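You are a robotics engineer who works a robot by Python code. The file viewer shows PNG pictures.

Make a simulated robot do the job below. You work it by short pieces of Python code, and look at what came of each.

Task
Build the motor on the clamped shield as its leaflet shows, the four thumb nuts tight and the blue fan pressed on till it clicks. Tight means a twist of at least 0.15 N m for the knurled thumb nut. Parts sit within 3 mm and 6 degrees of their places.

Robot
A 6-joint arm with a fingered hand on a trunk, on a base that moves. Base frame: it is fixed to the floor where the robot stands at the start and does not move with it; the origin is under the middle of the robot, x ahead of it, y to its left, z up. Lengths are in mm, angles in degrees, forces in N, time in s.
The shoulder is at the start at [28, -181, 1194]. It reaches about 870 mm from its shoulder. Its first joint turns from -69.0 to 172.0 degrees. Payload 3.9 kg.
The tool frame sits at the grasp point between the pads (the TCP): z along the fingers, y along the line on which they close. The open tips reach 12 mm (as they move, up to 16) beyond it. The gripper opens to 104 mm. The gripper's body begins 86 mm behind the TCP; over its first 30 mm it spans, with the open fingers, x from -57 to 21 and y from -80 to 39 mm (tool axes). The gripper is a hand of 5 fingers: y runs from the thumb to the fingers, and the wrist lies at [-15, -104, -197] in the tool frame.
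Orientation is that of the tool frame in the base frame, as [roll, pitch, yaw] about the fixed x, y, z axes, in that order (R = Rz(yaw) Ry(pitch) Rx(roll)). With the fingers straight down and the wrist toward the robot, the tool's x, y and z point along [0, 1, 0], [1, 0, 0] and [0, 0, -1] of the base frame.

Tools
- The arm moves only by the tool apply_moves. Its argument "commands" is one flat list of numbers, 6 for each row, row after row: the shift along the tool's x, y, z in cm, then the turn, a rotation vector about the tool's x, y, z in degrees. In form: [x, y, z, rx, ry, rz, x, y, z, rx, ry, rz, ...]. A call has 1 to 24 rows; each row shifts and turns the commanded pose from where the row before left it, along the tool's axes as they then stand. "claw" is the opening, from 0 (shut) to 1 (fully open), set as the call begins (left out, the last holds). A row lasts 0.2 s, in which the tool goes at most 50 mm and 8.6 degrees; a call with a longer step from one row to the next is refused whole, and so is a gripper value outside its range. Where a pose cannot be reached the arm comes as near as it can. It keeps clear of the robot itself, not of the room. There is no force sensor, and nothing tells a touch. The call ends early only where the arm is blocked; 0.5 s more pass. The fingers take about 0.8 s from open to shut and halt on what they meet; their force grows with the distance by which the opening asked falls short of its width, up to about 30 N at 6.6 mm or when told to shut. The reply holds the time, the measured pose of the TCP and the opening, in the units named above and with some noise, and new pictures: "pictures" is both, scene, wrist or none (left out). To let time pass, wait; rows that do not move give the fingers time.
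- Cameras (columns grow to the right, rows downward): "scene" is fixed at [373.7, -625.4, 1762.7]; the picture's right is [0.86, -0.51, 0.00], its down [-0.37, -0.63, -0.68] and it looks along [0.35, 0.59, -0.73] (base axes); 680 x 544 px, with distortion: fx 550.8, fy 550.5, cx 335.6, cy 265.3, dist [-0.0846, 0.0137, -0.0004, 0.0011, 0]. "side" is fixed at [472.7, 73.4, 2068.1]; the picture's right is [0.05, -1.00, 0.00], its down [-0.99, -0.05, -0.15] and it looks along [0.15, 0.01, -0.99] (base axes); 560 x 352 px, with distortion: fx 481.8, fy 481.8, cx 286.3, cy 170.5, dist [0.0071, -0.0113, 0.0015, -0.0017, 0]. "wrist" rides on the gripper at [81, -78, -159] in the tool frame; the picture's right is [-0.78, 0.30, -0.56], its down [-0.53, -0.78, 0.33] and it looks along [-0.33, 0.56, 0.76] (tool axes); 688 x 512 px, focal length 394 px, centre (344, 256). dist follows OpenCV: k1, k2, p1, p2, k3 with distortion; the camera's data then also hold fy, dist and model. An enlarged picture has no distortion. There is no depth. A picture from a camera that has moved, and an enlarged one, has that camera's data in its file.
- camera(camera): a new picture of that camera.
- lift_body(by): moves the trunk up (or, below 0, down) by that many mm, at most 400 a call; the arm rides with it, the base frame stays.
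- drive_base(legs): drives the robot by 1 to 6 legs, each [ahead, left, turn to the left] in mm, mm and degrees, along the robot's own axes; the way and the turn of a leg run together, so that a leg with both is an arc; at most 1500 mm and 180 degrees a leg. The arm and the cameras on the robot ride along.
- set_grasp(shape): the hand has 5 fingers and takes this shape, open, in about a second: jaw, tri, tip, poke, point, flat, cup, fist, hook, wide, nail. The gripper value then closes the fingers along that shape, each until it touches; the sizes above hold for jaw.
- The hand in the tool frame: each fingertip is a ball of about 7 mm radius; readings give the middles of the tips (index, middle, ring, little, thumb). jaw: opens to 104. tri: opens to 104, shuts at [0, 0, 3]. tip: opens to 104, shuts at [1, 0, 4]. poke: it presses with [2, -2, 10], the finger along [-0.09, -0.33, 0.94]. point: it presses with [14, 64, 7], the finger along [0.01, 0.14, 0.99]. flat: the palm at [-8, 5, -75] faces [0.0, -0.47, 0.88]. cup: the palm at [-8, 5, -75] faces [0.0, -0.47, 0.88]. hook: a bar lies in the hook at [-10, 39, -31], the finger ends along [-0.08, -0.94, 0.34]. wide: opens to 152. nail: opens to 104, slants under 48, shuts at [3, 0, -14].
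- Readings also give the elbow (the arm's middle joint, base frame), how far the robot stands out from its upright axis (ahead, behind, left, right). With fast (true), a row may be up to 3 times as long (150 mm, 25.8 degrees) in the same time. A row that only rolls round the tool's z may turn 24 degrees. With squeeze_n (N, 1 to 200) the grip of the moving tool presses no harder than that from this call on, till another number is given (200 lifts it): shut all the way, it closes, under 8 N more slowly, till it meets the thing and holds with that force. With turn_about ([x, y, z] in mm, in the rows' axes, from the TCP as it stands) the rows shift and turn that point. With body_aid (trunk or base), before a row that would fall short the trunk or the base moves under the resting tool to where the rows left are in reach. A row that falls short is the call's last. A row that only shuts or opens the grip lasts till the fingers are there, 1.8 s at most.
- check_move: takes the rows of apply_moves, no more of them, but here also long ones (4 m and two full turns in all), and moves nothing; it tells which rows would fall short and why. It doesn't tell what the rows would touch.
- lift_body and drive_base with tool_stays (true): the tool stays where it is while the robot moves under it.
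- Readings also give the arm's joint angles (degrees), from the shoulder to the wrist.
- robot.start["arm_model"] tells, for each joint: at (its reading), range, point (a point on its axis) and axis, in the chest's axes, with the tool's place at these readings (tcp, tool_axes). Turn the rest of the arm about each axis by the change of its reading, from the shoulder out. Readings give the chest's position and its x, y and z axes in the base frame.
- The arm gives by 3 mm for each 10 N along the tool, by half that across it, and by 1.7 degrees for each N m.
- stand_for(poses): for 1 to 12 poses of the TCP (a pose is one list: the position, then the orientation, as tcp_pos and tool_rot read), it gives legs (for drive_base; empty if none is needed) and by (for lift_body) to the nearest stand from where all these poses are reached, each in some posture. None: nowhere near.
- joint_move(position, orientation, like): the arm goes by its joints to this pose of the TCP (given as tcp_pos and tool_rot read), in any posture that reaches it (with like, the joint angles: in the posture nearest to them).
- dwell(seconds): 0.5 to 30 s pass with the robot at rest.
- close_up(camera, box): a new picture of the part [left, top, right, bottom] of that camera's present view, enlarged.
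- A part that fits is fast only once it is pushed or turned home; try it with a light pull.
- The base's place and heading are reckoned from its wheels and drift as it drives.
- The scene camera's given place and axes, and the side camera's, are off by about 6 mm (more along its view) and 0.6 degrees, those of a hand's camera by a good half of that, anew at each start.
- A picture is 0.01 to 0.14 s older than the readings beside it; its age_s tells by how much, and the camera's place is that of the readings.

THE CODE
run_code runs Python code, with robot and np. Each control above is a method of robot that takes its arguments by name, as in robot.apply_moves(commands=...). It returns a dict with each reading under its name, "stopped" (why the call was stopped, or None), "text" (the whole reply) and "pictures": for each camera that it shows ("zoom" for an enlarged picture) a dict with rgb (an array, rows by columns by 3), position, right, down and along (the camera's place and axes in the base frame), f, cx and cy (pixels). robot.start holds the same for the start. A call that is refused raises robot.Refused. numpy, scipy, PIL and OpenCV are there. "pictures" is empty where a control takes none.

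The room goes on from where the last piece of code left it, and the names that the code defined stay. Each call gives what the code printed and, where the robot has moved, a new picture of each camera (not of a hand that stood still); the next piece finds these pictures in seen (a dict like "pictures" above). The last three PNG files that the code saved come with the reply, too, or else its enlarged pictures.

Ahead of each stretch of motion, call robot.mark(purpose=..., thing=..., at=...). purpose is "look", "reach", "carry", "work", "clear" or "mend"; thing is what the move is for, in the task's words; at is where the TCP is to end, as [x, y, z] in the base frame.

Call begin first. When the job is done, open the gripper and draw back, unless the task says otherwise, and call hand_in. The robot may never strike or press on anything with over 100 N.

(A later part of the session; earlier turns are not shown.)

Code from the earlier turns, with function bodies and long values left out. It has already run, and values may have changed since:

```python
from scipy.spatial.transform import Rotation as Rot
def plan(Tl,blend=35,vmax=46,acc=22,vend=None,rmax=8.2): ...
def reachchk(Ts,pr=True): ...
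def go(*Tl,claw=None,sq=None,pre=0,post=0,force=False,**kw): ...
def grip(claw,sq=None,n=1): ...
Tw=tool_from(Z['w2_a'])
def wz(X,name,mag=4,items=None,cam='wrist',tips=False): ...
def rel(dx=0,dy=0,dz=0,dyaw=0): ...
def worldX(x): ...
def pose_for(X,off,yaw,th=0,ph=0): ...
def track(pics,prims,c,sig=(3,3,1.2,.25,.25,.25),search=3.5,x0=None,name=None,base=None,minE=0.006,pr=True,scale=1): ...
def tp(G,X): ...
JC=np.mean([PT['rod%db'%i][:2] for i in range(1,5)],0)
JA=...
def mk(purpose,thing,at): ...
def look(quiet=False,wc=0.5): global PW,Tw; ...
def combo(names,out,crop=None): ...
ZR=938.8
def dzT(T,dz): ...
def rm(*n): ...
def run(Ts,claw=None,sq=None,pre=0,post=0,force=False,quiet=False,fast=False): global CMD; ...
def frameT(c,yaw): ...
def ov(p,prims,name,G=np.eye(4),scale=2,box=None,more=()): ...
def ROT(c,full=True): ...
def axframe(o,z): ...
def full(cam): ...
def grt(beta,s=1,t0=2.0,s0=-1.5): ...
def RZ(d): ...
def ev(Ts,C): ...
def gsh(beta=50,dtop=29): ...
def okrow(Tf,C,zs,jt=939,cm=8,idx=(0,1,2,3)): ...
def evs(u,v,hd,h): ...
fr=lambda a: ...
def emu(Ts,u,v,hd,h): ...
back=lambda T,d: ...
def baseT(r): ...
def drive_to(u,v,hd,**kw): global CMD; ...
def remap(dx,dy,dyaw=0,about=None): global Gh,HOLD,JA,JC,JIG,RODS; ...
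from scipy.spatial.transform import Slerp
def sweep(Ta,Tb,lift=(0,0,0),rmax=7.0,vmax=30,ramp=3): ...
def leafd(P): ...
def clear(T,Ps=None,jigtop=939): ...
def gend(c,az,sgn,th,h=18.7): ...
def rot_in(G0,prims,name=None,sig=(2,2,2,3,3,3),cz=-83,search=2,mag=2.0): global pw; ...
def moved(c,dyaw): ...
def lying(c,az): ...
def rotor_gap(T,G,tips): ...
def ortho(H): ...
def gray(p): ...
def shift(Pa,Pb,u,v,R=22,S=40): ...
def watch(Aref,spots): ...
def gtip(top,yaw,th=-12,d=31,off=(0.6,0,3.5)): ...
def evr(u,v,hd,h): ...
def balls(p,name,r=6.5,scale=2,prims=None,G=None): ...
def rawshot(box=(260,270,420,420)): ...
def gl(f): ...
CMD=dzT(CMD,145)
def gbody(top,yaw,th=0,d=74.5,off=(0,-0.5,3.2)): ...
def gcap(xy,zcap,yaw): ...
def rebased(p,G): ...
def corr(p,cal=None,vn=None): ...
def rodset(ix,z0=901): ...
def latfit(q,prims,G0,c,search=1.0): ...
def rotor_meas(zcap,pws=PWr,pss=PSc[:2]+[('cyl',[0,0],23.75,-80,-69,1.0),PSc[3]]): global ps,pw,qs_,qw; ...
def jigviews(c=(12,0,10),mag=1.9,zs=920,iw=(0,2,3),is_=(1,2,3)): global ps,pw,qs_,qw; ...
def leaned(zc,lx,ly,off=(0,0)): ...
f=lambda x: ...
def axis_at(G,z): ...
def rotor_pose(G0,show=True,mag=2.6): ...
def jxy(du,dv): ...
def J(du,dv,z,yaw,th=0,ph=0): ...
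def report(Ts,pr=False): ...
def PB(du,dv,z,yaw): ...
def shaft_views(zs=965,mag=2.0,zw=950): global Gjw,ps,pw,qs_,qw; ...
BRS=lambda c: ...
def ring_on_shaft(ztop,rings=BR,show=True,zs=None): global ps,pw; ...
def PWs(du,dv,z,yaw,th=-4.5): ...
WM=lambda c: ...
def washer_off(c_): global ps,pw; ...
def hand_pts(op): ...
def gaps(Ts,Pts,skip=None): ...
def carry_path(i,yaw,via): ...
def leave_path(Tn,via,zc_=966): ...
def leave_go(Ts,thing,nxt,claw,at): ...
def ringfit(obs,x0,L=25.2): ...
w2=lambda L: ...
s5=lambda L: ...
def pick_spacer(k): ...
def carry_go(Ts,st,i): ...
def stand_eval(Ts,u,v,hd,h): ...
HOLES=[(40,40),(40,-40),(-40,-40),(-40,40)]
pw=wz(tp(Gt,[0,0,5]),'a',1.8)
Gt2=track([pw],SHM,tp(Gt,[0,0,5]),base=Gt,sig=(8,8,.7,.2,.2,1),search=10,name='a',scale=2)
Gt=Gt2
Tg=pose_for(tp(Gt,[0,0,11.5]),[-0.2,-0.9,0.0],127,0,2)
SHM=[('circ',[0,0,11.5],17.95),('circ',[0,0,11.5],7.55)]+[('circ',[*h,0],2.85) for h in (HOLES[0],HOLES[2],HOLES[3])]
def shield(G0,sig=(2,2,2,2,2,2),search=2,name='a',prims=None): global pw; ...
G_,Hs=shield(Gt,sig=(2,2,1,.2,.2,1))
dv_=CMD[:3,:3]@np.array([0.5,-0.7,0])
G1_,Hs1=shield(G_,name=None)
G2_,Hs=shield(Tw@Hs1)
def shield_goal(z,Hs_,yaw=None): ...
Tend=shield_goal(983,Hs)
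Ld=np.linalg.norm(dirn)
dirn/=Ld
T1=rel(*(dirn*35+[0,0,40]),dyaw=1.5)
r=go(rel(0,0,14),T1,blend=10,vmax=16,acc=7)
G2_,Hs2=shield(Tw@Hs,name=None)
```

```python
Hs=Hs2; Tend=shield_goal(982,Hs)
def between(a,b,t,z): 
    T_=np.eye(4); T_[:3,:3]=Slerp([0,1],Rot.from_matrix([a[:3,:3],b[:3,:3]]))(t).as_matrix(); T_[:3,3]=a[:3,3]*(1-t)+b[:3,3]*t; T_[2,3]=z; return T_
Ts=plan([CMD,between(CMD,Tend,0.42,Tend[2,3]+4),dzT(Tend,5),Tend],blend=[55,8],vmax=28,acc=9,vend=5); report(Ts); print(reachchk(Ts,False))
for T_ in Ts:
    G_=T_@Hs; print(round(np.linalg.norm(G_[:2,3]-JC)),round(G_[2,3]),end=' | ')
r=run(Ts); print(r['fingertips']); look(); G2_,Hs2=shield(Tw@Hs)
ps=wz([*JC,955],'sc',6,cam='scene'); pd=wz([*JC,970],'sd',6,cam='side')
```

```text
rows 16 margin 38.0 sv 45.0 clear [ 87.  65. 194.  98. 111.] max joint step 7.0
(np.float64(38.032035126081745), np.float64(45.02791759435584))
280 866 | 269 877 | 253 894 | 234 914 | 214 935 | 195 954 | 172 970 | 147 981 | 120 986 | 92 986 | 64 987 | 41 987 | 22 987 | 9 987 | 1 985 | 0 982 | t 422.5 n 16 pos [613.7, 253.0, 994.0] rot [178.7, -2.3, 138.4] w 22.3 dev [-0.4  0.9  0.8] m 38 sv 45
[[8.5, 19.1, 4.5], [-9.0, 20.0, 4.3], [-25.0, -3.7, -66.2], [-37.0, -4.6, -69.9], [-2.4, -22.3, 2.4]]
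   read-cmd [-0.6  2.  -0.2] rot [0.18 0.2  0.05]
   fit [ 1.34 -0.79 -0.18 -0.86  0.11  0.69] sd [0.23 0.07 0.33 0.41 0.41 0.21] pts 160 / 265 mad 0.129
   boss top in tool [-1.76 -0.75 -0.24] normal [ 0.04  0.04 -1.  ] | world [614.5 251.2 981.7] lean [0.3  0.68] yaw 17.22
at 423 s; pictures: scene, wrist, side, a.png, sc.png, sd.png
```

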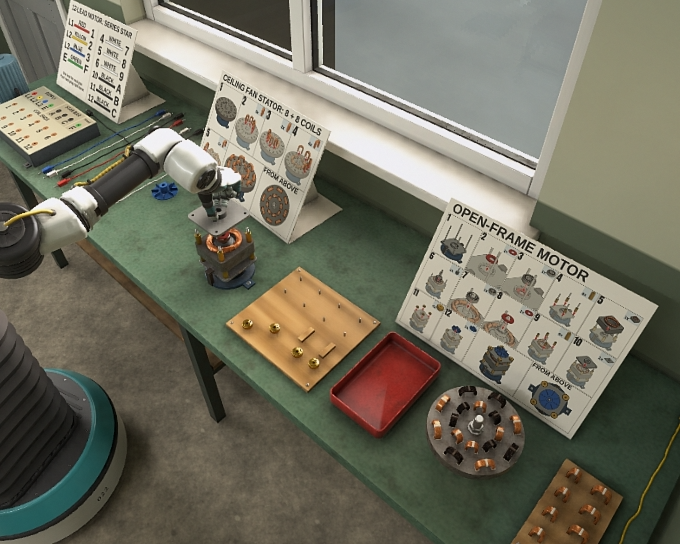

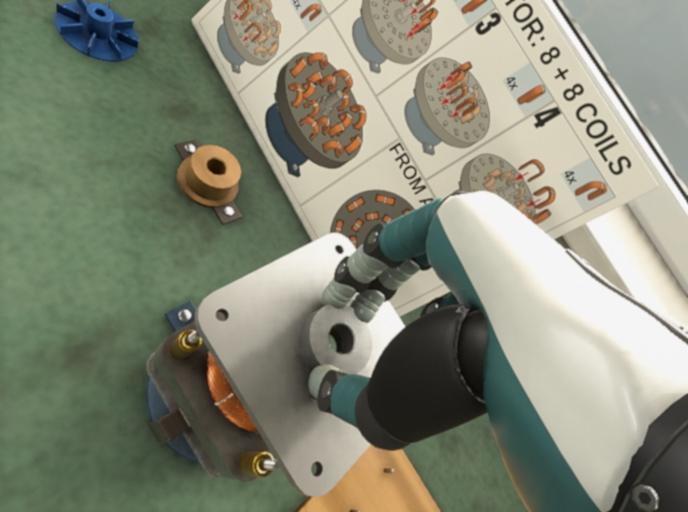

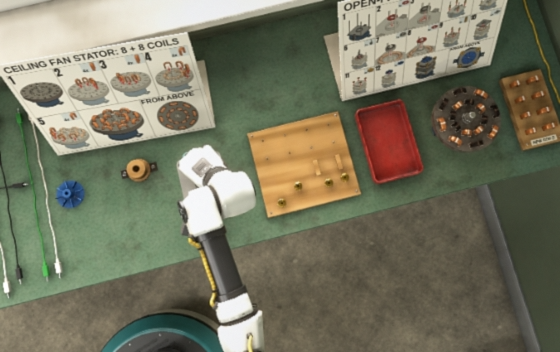

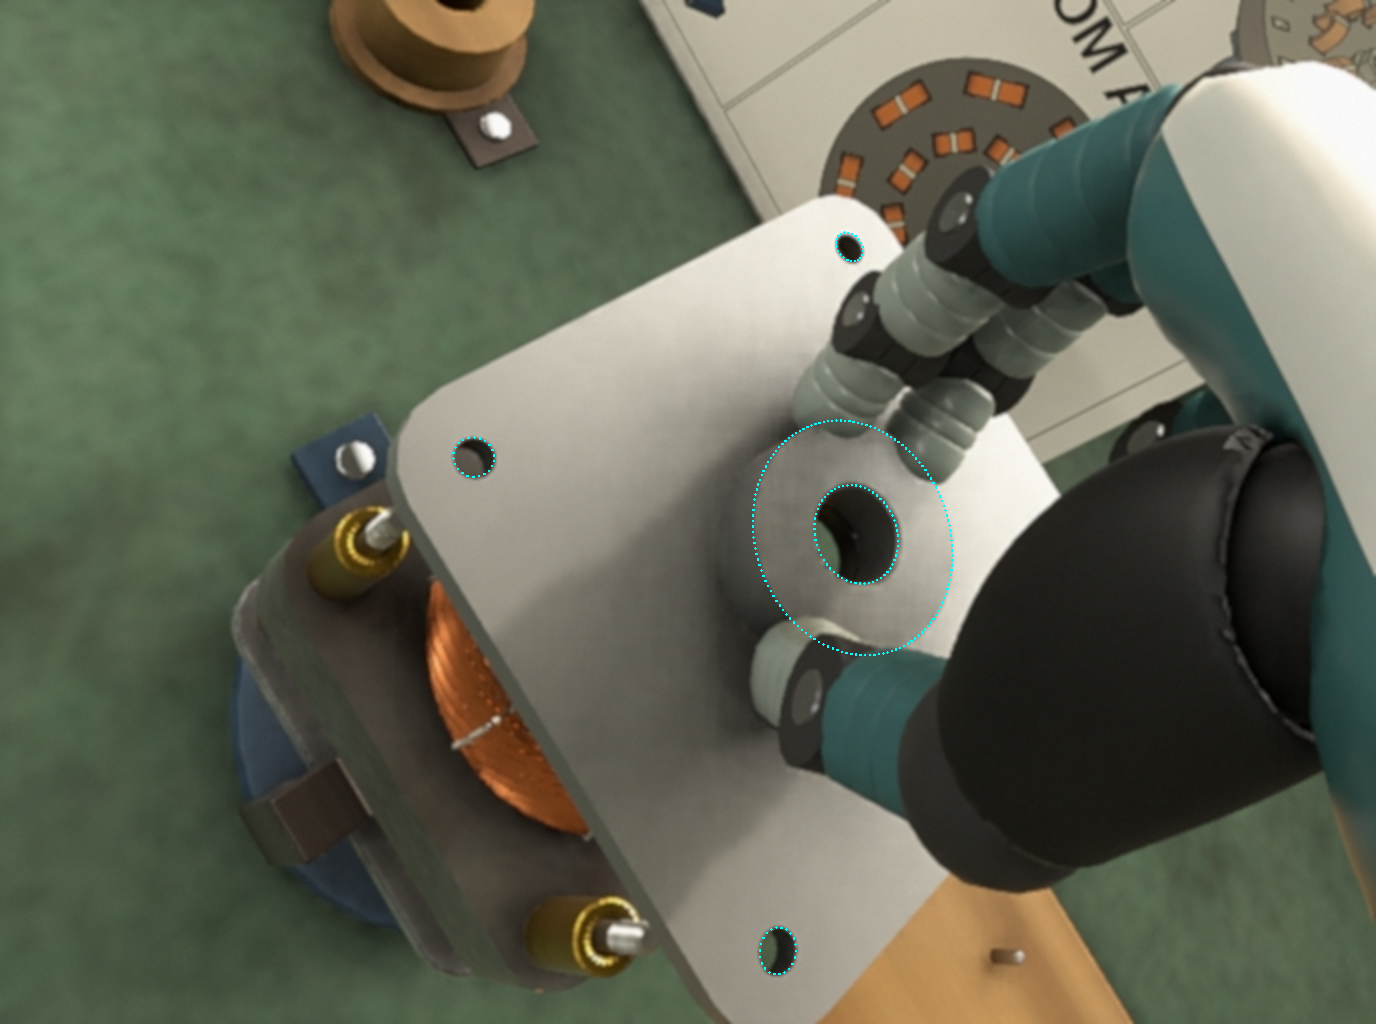

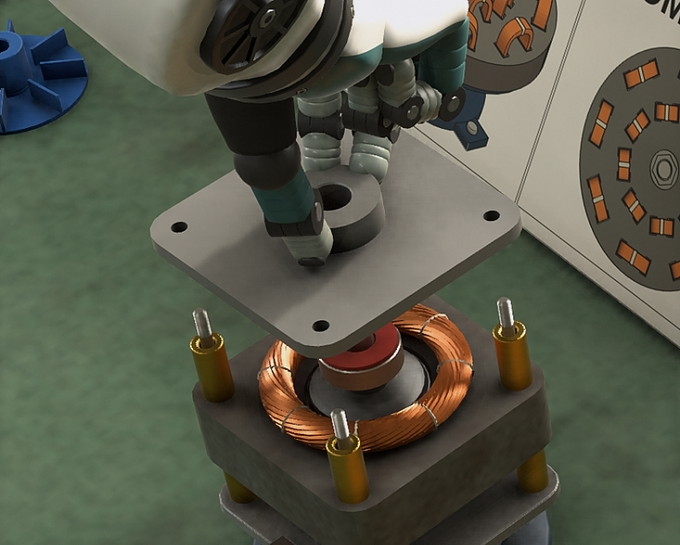

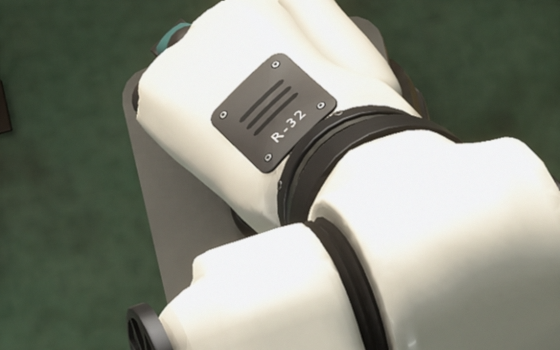

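```python
RTOP=lambda ix:sum([[('cyl',RODS[i],2.45,ZR-10,ZR-1.5,0.6),('arc',[*RODS[i],ZR-1],2.3,'f',70)] for i in ix],[])
HOLEP=lambda ix:[('circ',[*HOLES[i],0],2.85) for i in ix]
pz=[wz([*RODS[i],935],'z%d'%i,5) for i in (2,3)]
Gjw=track(pz,RTOP((2,3)),[*JC,930],sig=(3,3,.5,.15,.15,.4),search=4,name='z'); print('rods by wrist',[(tp(Gjw,[*RODS[i],935])-[*RODS[i],935]).round(2) for i in (2,3)])
Gjs=track([ps],RTOP((1,2,3)),[*JC,930],sig=(1,1,.3,.1,.1,.1),search=1.5)
qw,qs_=rebased(pw,Gjw),rebased(ps,Gjs)
def show_rel(G,tag=''):
    print(tag,'centre',(G[:3,3]-[*JC,0]).round(2),'lean',np.degrees(G[:2,2]).round(2),'yaw',(np.degrees(np.arctan2(G[1,0],G[0,0]))-JA).round(2),'holes',[(tp(G,[*h,-5])[:2]-r_).round(1).tolist() for h,r_ in zip(HOLES,RODS)])
Gw_=np.linalg.inv(Gjw)@G2_; show_rel(Gw_,'wrist')
Gs_=track([qs_],HOLEP((1,2,3)),Gw_[:3,3],base=Gw_,sig=(3,3,.3,.3,.3,1),search=2.5); show_rel(Gs_,'scene')
Gjn=track([qw,qs_],HOLEP((0,1,2,3))+SHM[:2],Gw_[:3,3],base=Gs_,sig=(2,2,1,1,1,1),search=0); show_rel(Gjn,'both')
ov(qs_,HOLEP((1,2,3))+SHM[:2],'sc',Gjn,scale=3,box=(130,120,550,480),more=[(RTOP((1,2,3)),np.eye(4),'red')]); combo(['z','z1'],'zz'); rm('z','z1','z2','z3')
```

```text
fit [-1.26 -0.98 -0.62  0.02 -0.05 -0.08] sd [0.11 0.07 0.31 0.15 0.15 0.15] pts 52 / 76 mad 0.062
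rods by wrist [array([-1.33, -0.94, -0.66]), array([-1.23, -0.91, -0.65])]
   fit [ 0.08  1.5   0.19 -0.    0.02  0.02] sd [0.14 0.37 0.28 0.1  0.1  0.08] pts 63 / 114 mad 0.166
wrist centre [  2.28   1.19 982.36] lean [0.35 0.7 ] yaw 0.81 holes [[1.5, 1.5], [2.6, 1.8], [3.0, 0.8], [1.9, 0.4]]
   fit [-2.35 -3.79 -0.05 -0.02  0.02 -0.61] sd [0.19 0.38 0.3  0.21 0.22 0.23] pts 65 / 66 mad 0.065
scene centre [ -0.07  -2.6  982.31] lean [0.38 0.71] yaw 0.2 holes [[-0.3, -2.6], [-0.0, -2.5], [0.1, -2.7], [-0.2, -2.8]]
   fit [ 0.17  0.47 -0.29 -0.11 -0.19 -0.24] sd [0.13 0.18 0.18 0.23 0.24 0.21] pts 124 / 574 mad 0.218
both centre [  0.08  -2.11 982.01] lean [0.19 0.82] yaw -0.04 holes [[0.1, -2.2], [0.0, -2.2], [0.0, -2.2], [0.1, -2.2]]
at 423 s; pictures: sc.png, zz.png
```

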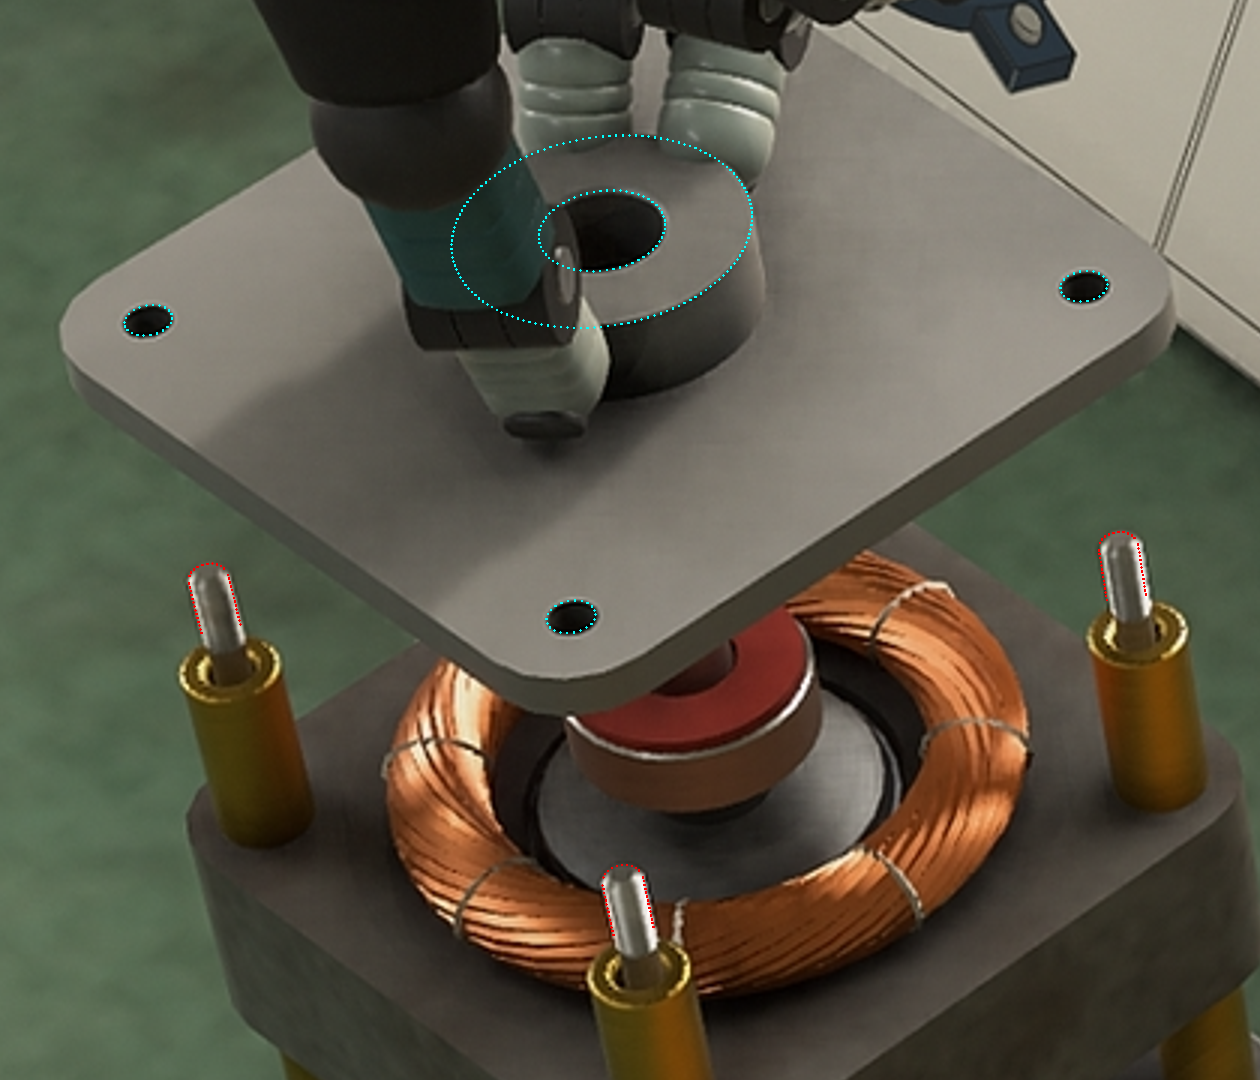

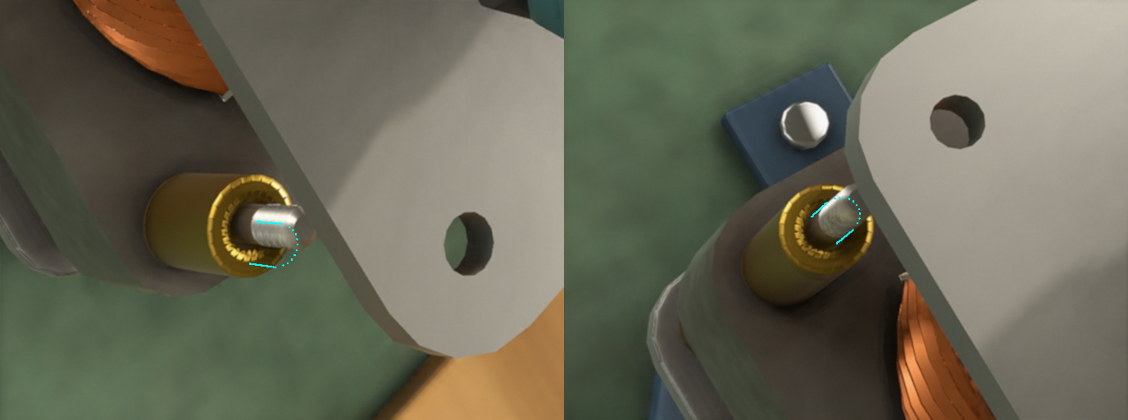

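```python
SPR=lambda ix:sum([[('circ',[*RODS[i],922.9],6.05),('cyl',RODS[i],6.1,900,921,1.0)] for i in ix],[])
G_a=track(pz,SPR((2,3)),[*JC,930],sig=(4,4,.3,.1,.1,.4),search=5); 
x0=np.r_[tp(G_a,[*JC,930])-[*JC,930],0,0,0]
RT2=lambda ix:sum([[('cyl',RODS[i],2.45,ZR-10,ZR-2,0.5)] for i in ix],[])
Gjw=track(pz,RT2((2,3))+SPR((2,3))[0::2],[*JC,930],sig=(4,4,.3,.1,.1,.4),search=0,x0=x0,name='z'); print('rods by wrist',[(tp(Gjw,[*RODS[i],935])-[*RODS[i],935]).round(2) for i in (2,3)])
qw=rebased(pw,Gjw); qs_=rebased(ps,np.eye(4))
Gw_=np.linalg.inv(Gjw)@G2_; show_rel(Gw_,'wrist')
Gs_=track([qs_],HOLEP((1,2,3)),Gw_[:3,3],base=Gw_,sig=(3,3,.3,.3,.3,1),search=2.5); show_rel(Gs_,'scene')
combo(['z','z1'],'zz'); rm('z','z1')
```

```text
fit [ 0.53  0.3  -0.04  0.01  0.01  0.42] sd [0.06 0.05 0.18 0.09 0.1  0.06] pts 130 / 178 mad 0.112
   fit [ 0.64  0.53 -0.   -0.02  0.    0.66] sd [0.06 0.04 0.17 0.09 0.1  0.06] pts 124 / 158 mad 0.095
rods by wrist [array([1.22, 0.23, 0.02]), array([ 0.33, -0.04, -0.01])]
wrist centre [  0.32  -0.36 981.75] lean [0.31 0.65] yaw 0.07 holes [[0.2, -0.4], [0.3, -0.4], [0.4, -0.5], [0.3, -0.5]]
   fit [-0.06  0.09  0.01 -0.04  0.03  0.08] sd [0.19 0.38 0.3  0.21 0.22 0.23] pts 63 / 66 mad 0.074
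scene centre [  0.26  -0.27 981.76] lean [0.34 0.69] yaw 0.15 holes [[0.1, -0.3], [0.3, -0.2], [0.4, -0.4], [0.2, -0.5]]
at 423 s; pictures: zz.png
```

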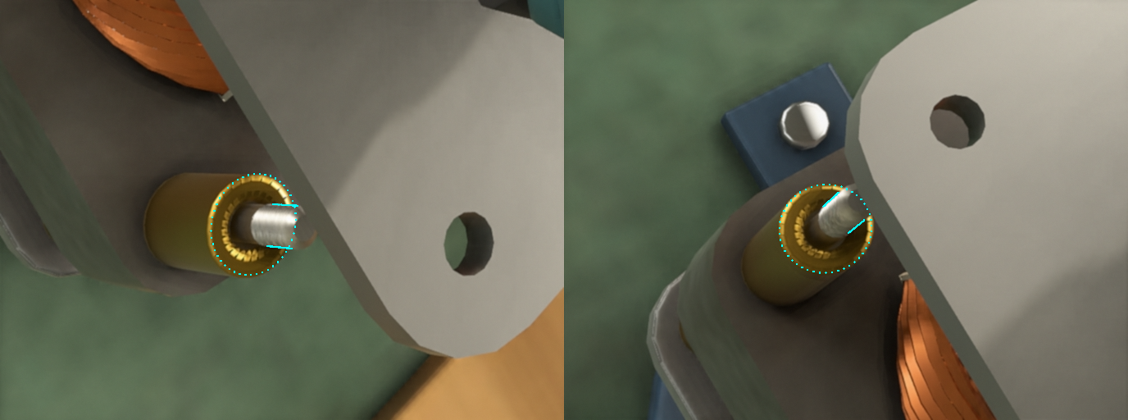

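```python
def fix_pose(G,dz):
    """the commanded pose that takes the shield from G (as measured) to the level, centred pose dz lower"""
    return frameT([JC[0],JC[1],G[2,3]+dz],JA)@np.linalg.inv(G)@CMD
T1=fix_pose(Gs_,-3)
r=run([T1]+plan([T1,dzT(T1,948.5-(Gs_[2,3]-3))],vmax=9,acc=5,vend=3)); print(r['fingertips'])
def shield_meas(Hs_,use_rods=True):
    global ps,qs_
    look(); G2_,Hs2=shield(Tw@Hs_); ps=wz([*JC,935],'sc',6,cam='scene'); qs_=rebased(ps,np.eye(4))
    Gw_=np.linalg.inv(Gjw)@G2_; show_rel(Gw_,'wrist')
    Gs_=track([qs_],HOLEP((1,2,3)),Gw_[:3,3],base=Gw_,sig=(3,3,.3,.3,.3,1),search=2.0); show_rel(Gs_,'scene')
    ov(qs_,HOLEP((1,2,3)),'sc',Gs_,scale=3,box=(130,100,550,460),more=[(RT2((1,2,3)),np.eye(4),'red')]); return Gw_,Gs_,Hs2
Gw_,Gs_,Hs=shield_meas(Hs2)
pz=[wz([*RODS[i],935],'z%d'%i,6) for i in (2,3)]; combo(['z2','z3'],'zz'); rm('z2','z3')
```

```text
t 424.4 n 7 pos [614.3, 253.1, 959.2] rot [177.8, -2.4, 138.4] w 22.0 dev [ 0.5  0.9 -0.7] m 54 sv 46
[[8.5, 19.1, 4.5], [-8.7, 19.8, 4.1], [-25.0, -3.7, -66.2], [-37.0, -4.6, -69.9], [-1.3, -22.1, 3.1]]
   read-cmd [-0.1  0.8  0. ] rot [0.23 0.08 0.15]
   fit [-0.41  0.16 -0.09  0.03 -0.22 -0.25] sd [0.22 0.07 0.32 0.4  0.41 0.21] pts 179 / 265 mad 0.107
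   boss top in tool [-1.33 -0.93 -0.14] normal [ 0.05  0.03 -1.  ] | world [614.2 251.1 948.5] lean [-0.37 -0.09] yaw 16.92
wrist centre [ -0.02  -0.52 948.5 ] lean [-0.38 -0.11] yaw -0.23 holes [[0.2, -0.6], [-0.1, -0.7], [-0.2, -0.4], [0.1, -0.3]]
   fit [-0.25 -0.04  0.01 -0.01  0.14  0.28] sd [0.19 0.37 0.3  0.22 0.22 0.23] pts 66 / 66 mad 0.066
scene centre [ -0.28  -0.56 948.51] lean [-0.24 -0.1 ] yaw 0.04 holes [[-0.3, -0.5], [-0.2, -0.5], [-0.2, -0.6], [-0.3, -0.6]]
at 424 s; pictures: scene, wrist, side, a.png, sc.png, zz.png
```

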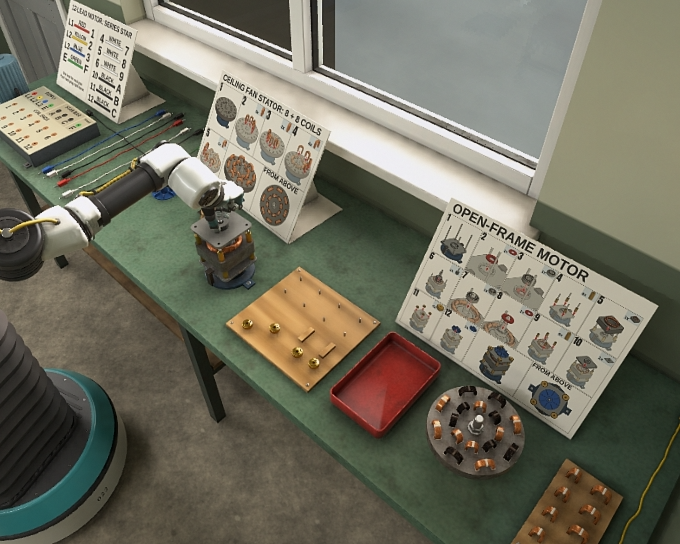

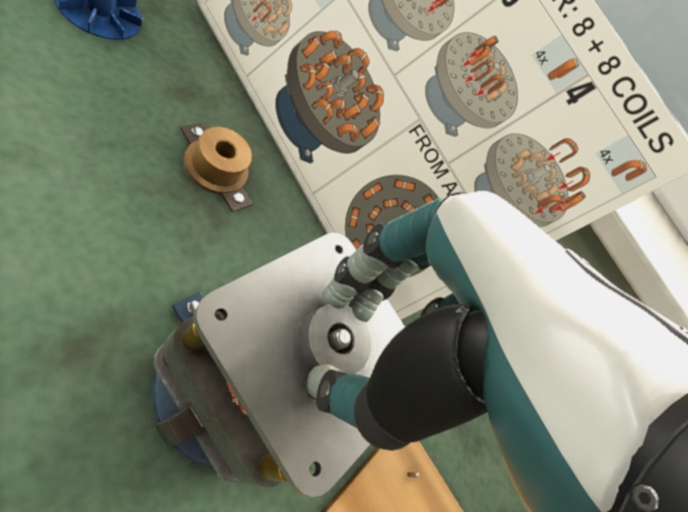

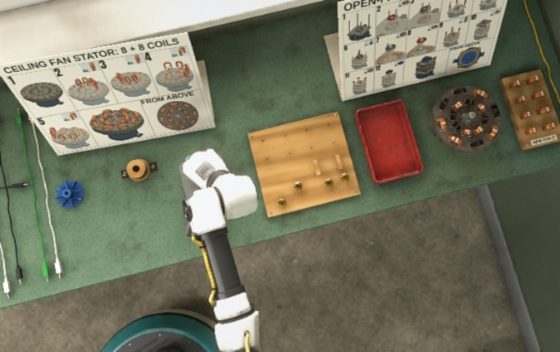

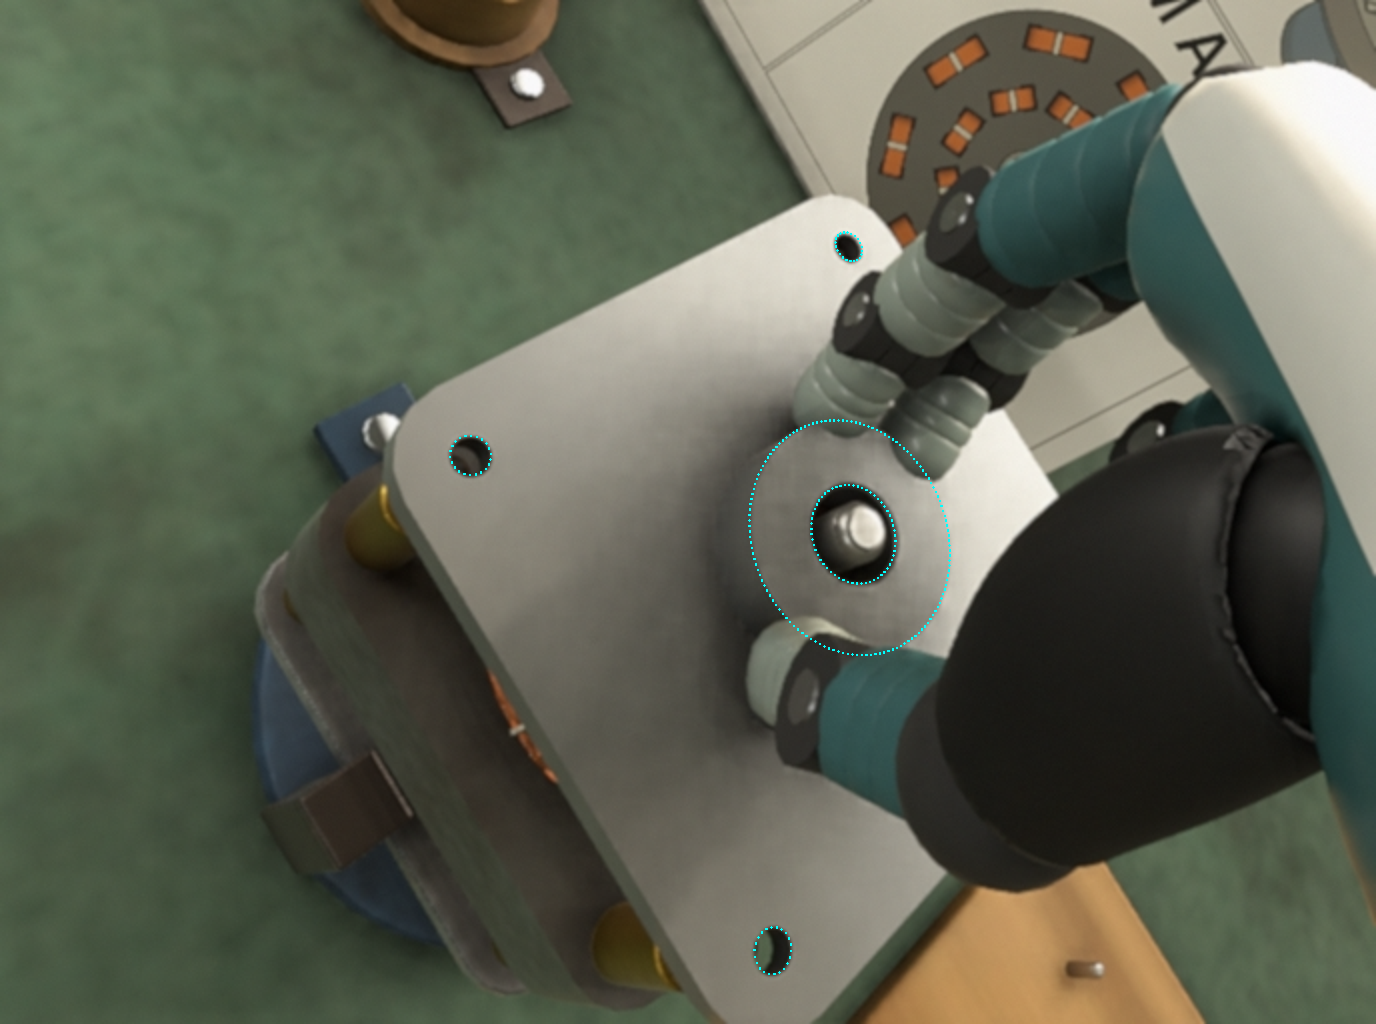

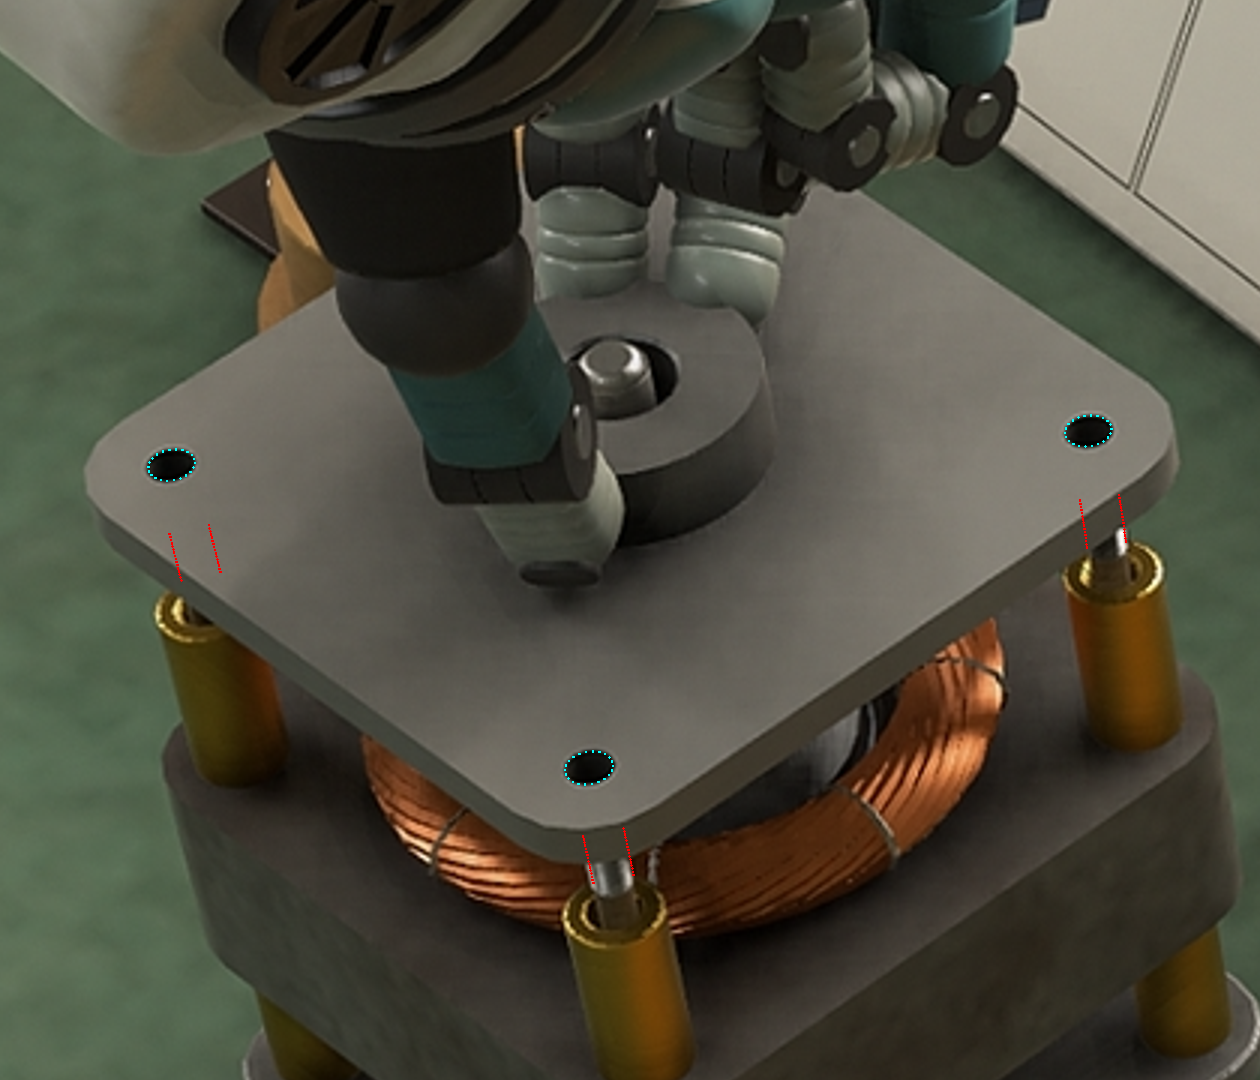

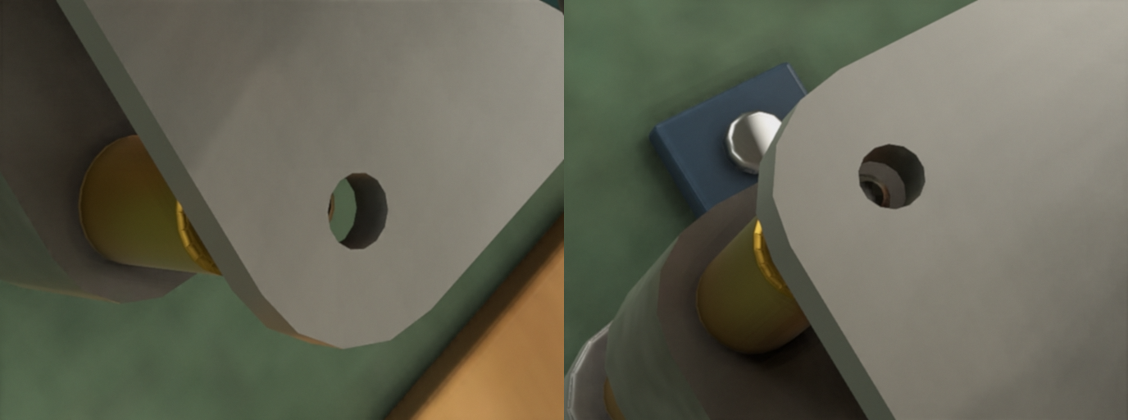

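```python
r=run([rel(0.2,0.45,-k) for k in (1.2,2.8,4.4,6.0,7.6,9.0)]); print(r['fingertips'])
Gw_,Gs_,Hs2=shield_meas(Hs)
```

```text
t 425.7 n 6 pos [613.4, 253.6, 957.6] rot [177.7, -2.2, 138.5] w 22.0 dev [-0.6  0.9  6.7] m 55 sv 49
[[8.5, 19.1, 4.5], [-7.5, 19.9, 3.0], [-25.0, -3.7, -66.2], [-37.0, -4.6, -69.9], [0.9, -22.2, 2.6]]
   read-cmd [-0.8  1.1  6.3] rot [ 0.26 -0.15  0.26]
   fit [-0.96  0.5   0.73 -0.09  0.15 -2.68] sd [0.22 0.07 0.32 0.41 0.39 0.21] pts 182 / 265 mad 0.089
   boss top in tool [-0.26 -1.15 -0.84] normal [ 0.04  0.04 -1.  ] | world [613.1 252.1 943.4] lean [-0.45 -0.01] yaw 14.34
wrist centre [ -1.08   0.56 943.38] lean [-0.46 -0.03] yaw -2.81 holes [[1.4, -0.8], [-2.4, -1.8], [-3.4, 1.9], [0.3, 3.0]]
   fit [0.94 3.09 0.07 0.07 0.18 0.04] sd [0.2  0.38 0.3  0.22 0.23 0.23] pts 49 / 66 mad 0.098
scene centre [ -0.14   3.65 943.46] lean [-0.28 -0.1 ] yaw -2.77 holes [[2.3, 2.3], [-1.5, 1.3], [-2.5, 5.0], [1.2, 6.0]]
at 426 s; pictures: scene, wrist, side, a.png, sc.png
```

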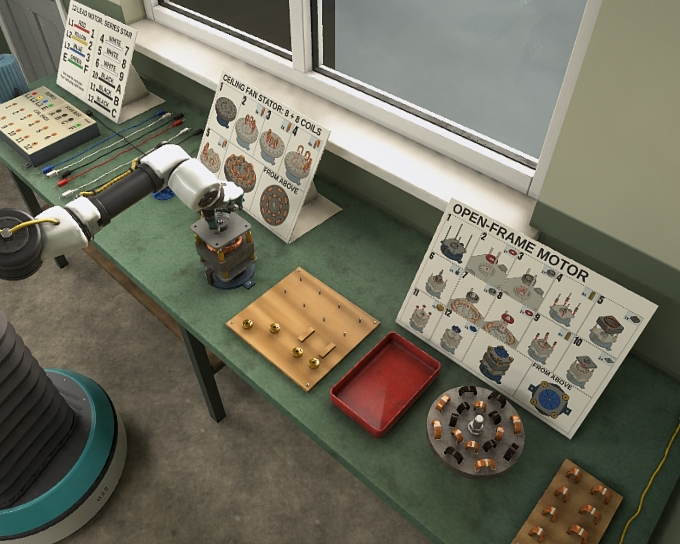

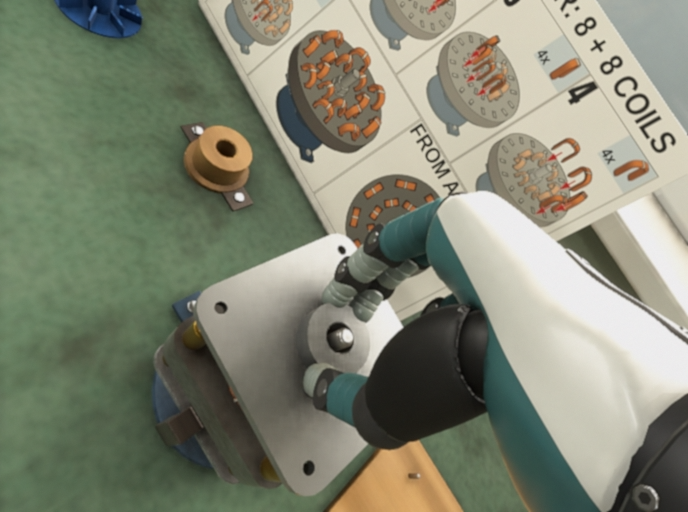

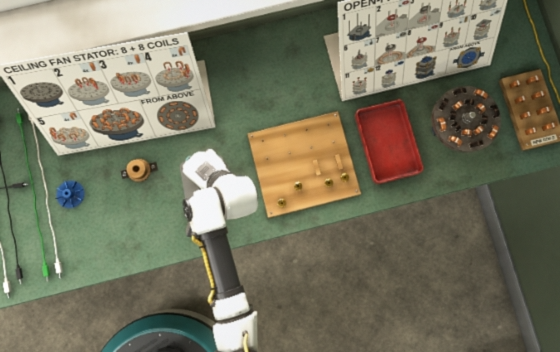

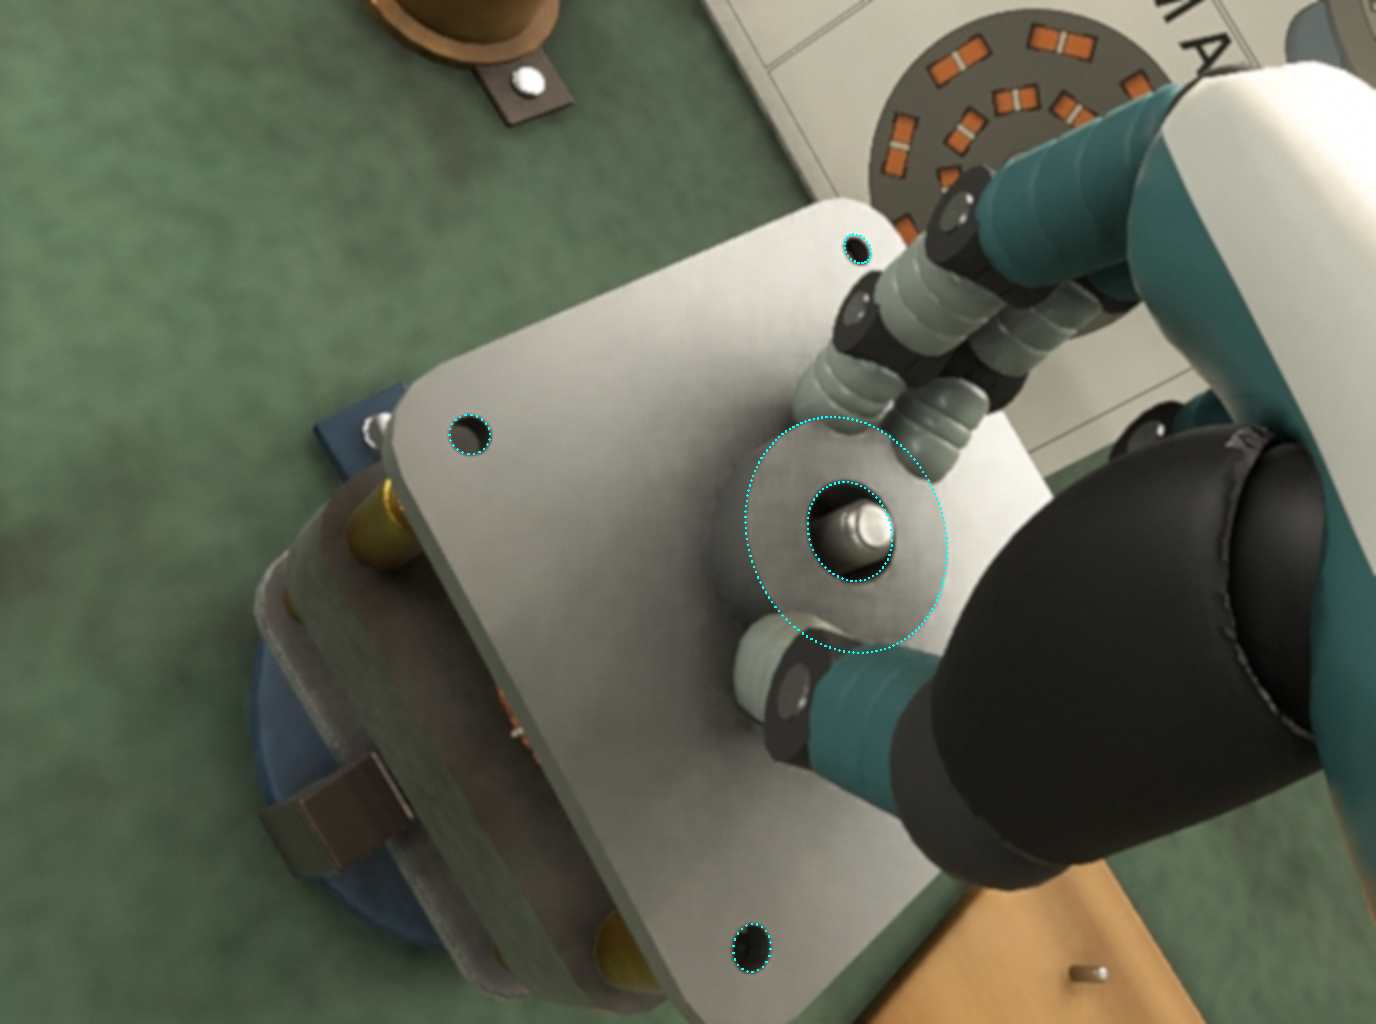

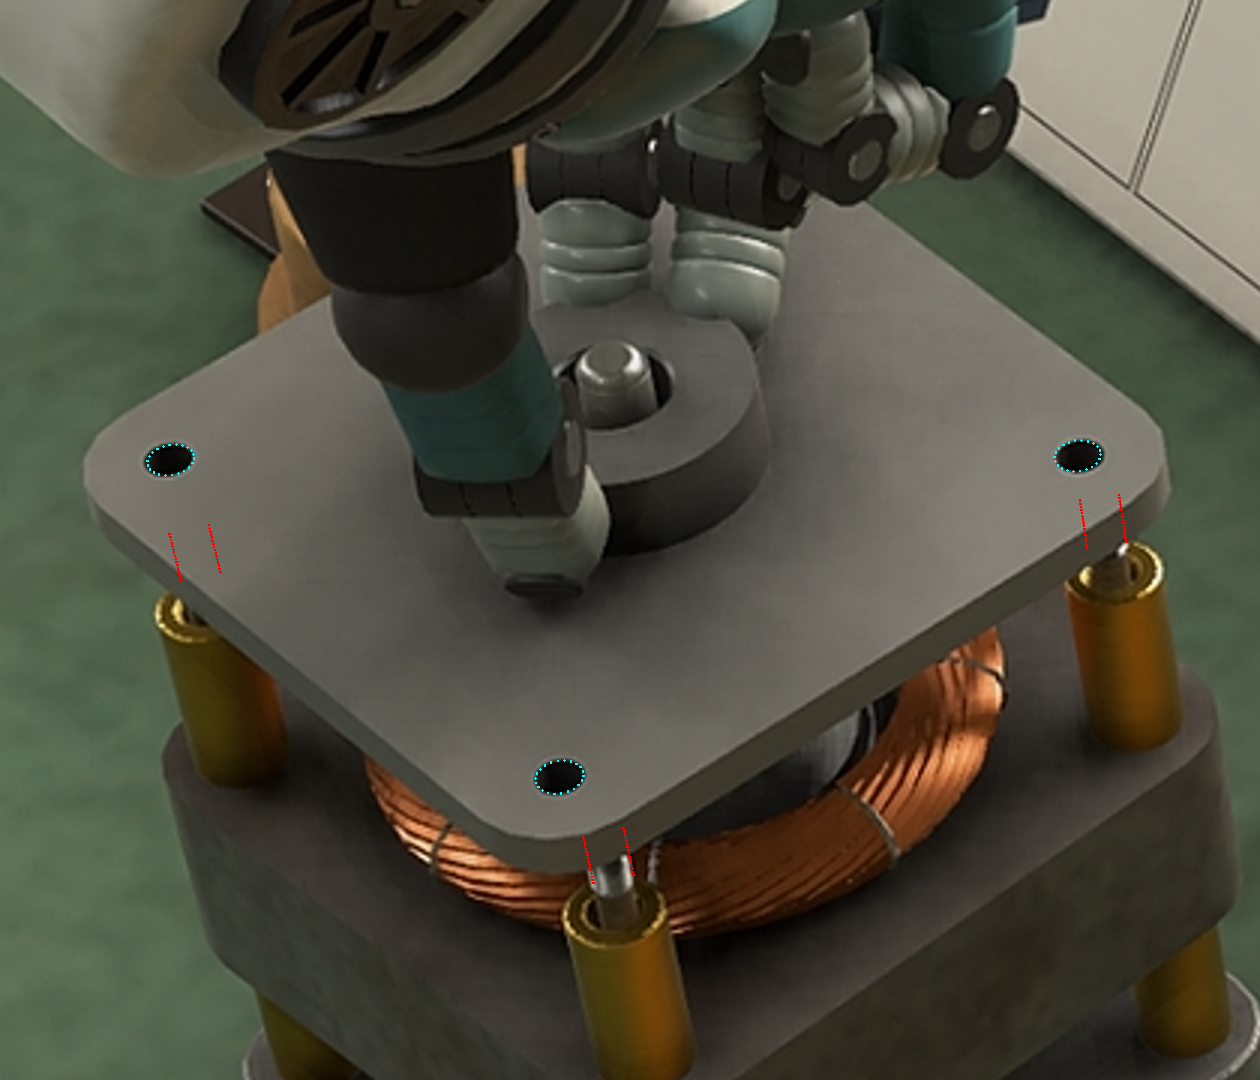

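```python
r=run([rel(0,0,3),rel(0,0,6.0)]); print(r['fingertips'])
def shield_meas(Hs_,wc=0.0,hs=(1,2,3)):
    global ps,qs_
    look(wc=wc); G2_,Hs2=shield(Tw@Hs_); ps=wz([*JC,935],'sc',6,cam='scene'); qs_=rebased(ps,np.eye(4))
    Gw_=np.linalg.inv(Gjw)@G2_; show_rel(Gw_,'wrist')
    Gs_=track([qs_],HOLEP(hs),Gw_[:3,3],base=Gw_,sig=(3,3,.3,.3,.3,1),search=2.0); show_rel(Gs_,'scene')
    ov(qs_,HOLEP(hs),'sc',Gs_,scale=3,box=(130,100,550,460),more=[(RT2((1,2,3)),np.eye(4),'red')]); return Gw_,Gs_,Hs2
Gw_,Gs_,Hs=shield_meas(Hs2); rm('a')
```

```text
t 426.5 n 2 pos [614.8, 251.9, 957.1] rot [177.9, -2.5, 138.4] w 22.0 dev [ 0.8 -0.8  0.2] m 55 sv 49
[[8.5, 19.1, 4.5], [-7.9, 20.5, 4.4], [-25.0, -3.7, -66.2], [-37.0, -4.6, -69.9], [0.9, -22.2, 2.6]]
   read-cmd [-0.1 -1.1  0.3] rot [0.22 0.15 0.16]
   fit [ 0.16 -0.06 -0.43 -0.28 -0.34 -0.13] sd [0.23 0.07 0.33 0.41 0.41 0.22] pts 157 / 265 mad 0.106
   boss top in tool [-0.38 -1.11 -0.41] normal [ 0.05  0.04 -1.  ] | world [613.5 250.3 946.1] lean [-0.5   0.31] yaw 14.12
wrist centre [ -0.71  -1.22 946.13] lean [-0.5  0.3] yaw -3.04 holes [[1.9, -2.7], [-2.2, -3.8], [-3.3, 0.3], [0.8, 1.4]]
   fit [0.14 0.58 0.03 0.13 0.18 0.07] sd [0.19 0.37 0.3  0.22 0.23 0.23] pts 58 / 66 mad 0.084
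scene centre [ -0.57  -0.64 946.16] lean [-0.33  0.17] yaw -2.96 holes [[2.0, -2.1], [-2.0, -3.2], [-3.1, 0.8], [0.9, 1.9]]
at 427 s; pictures: scene, wrist, side, sc.png
```

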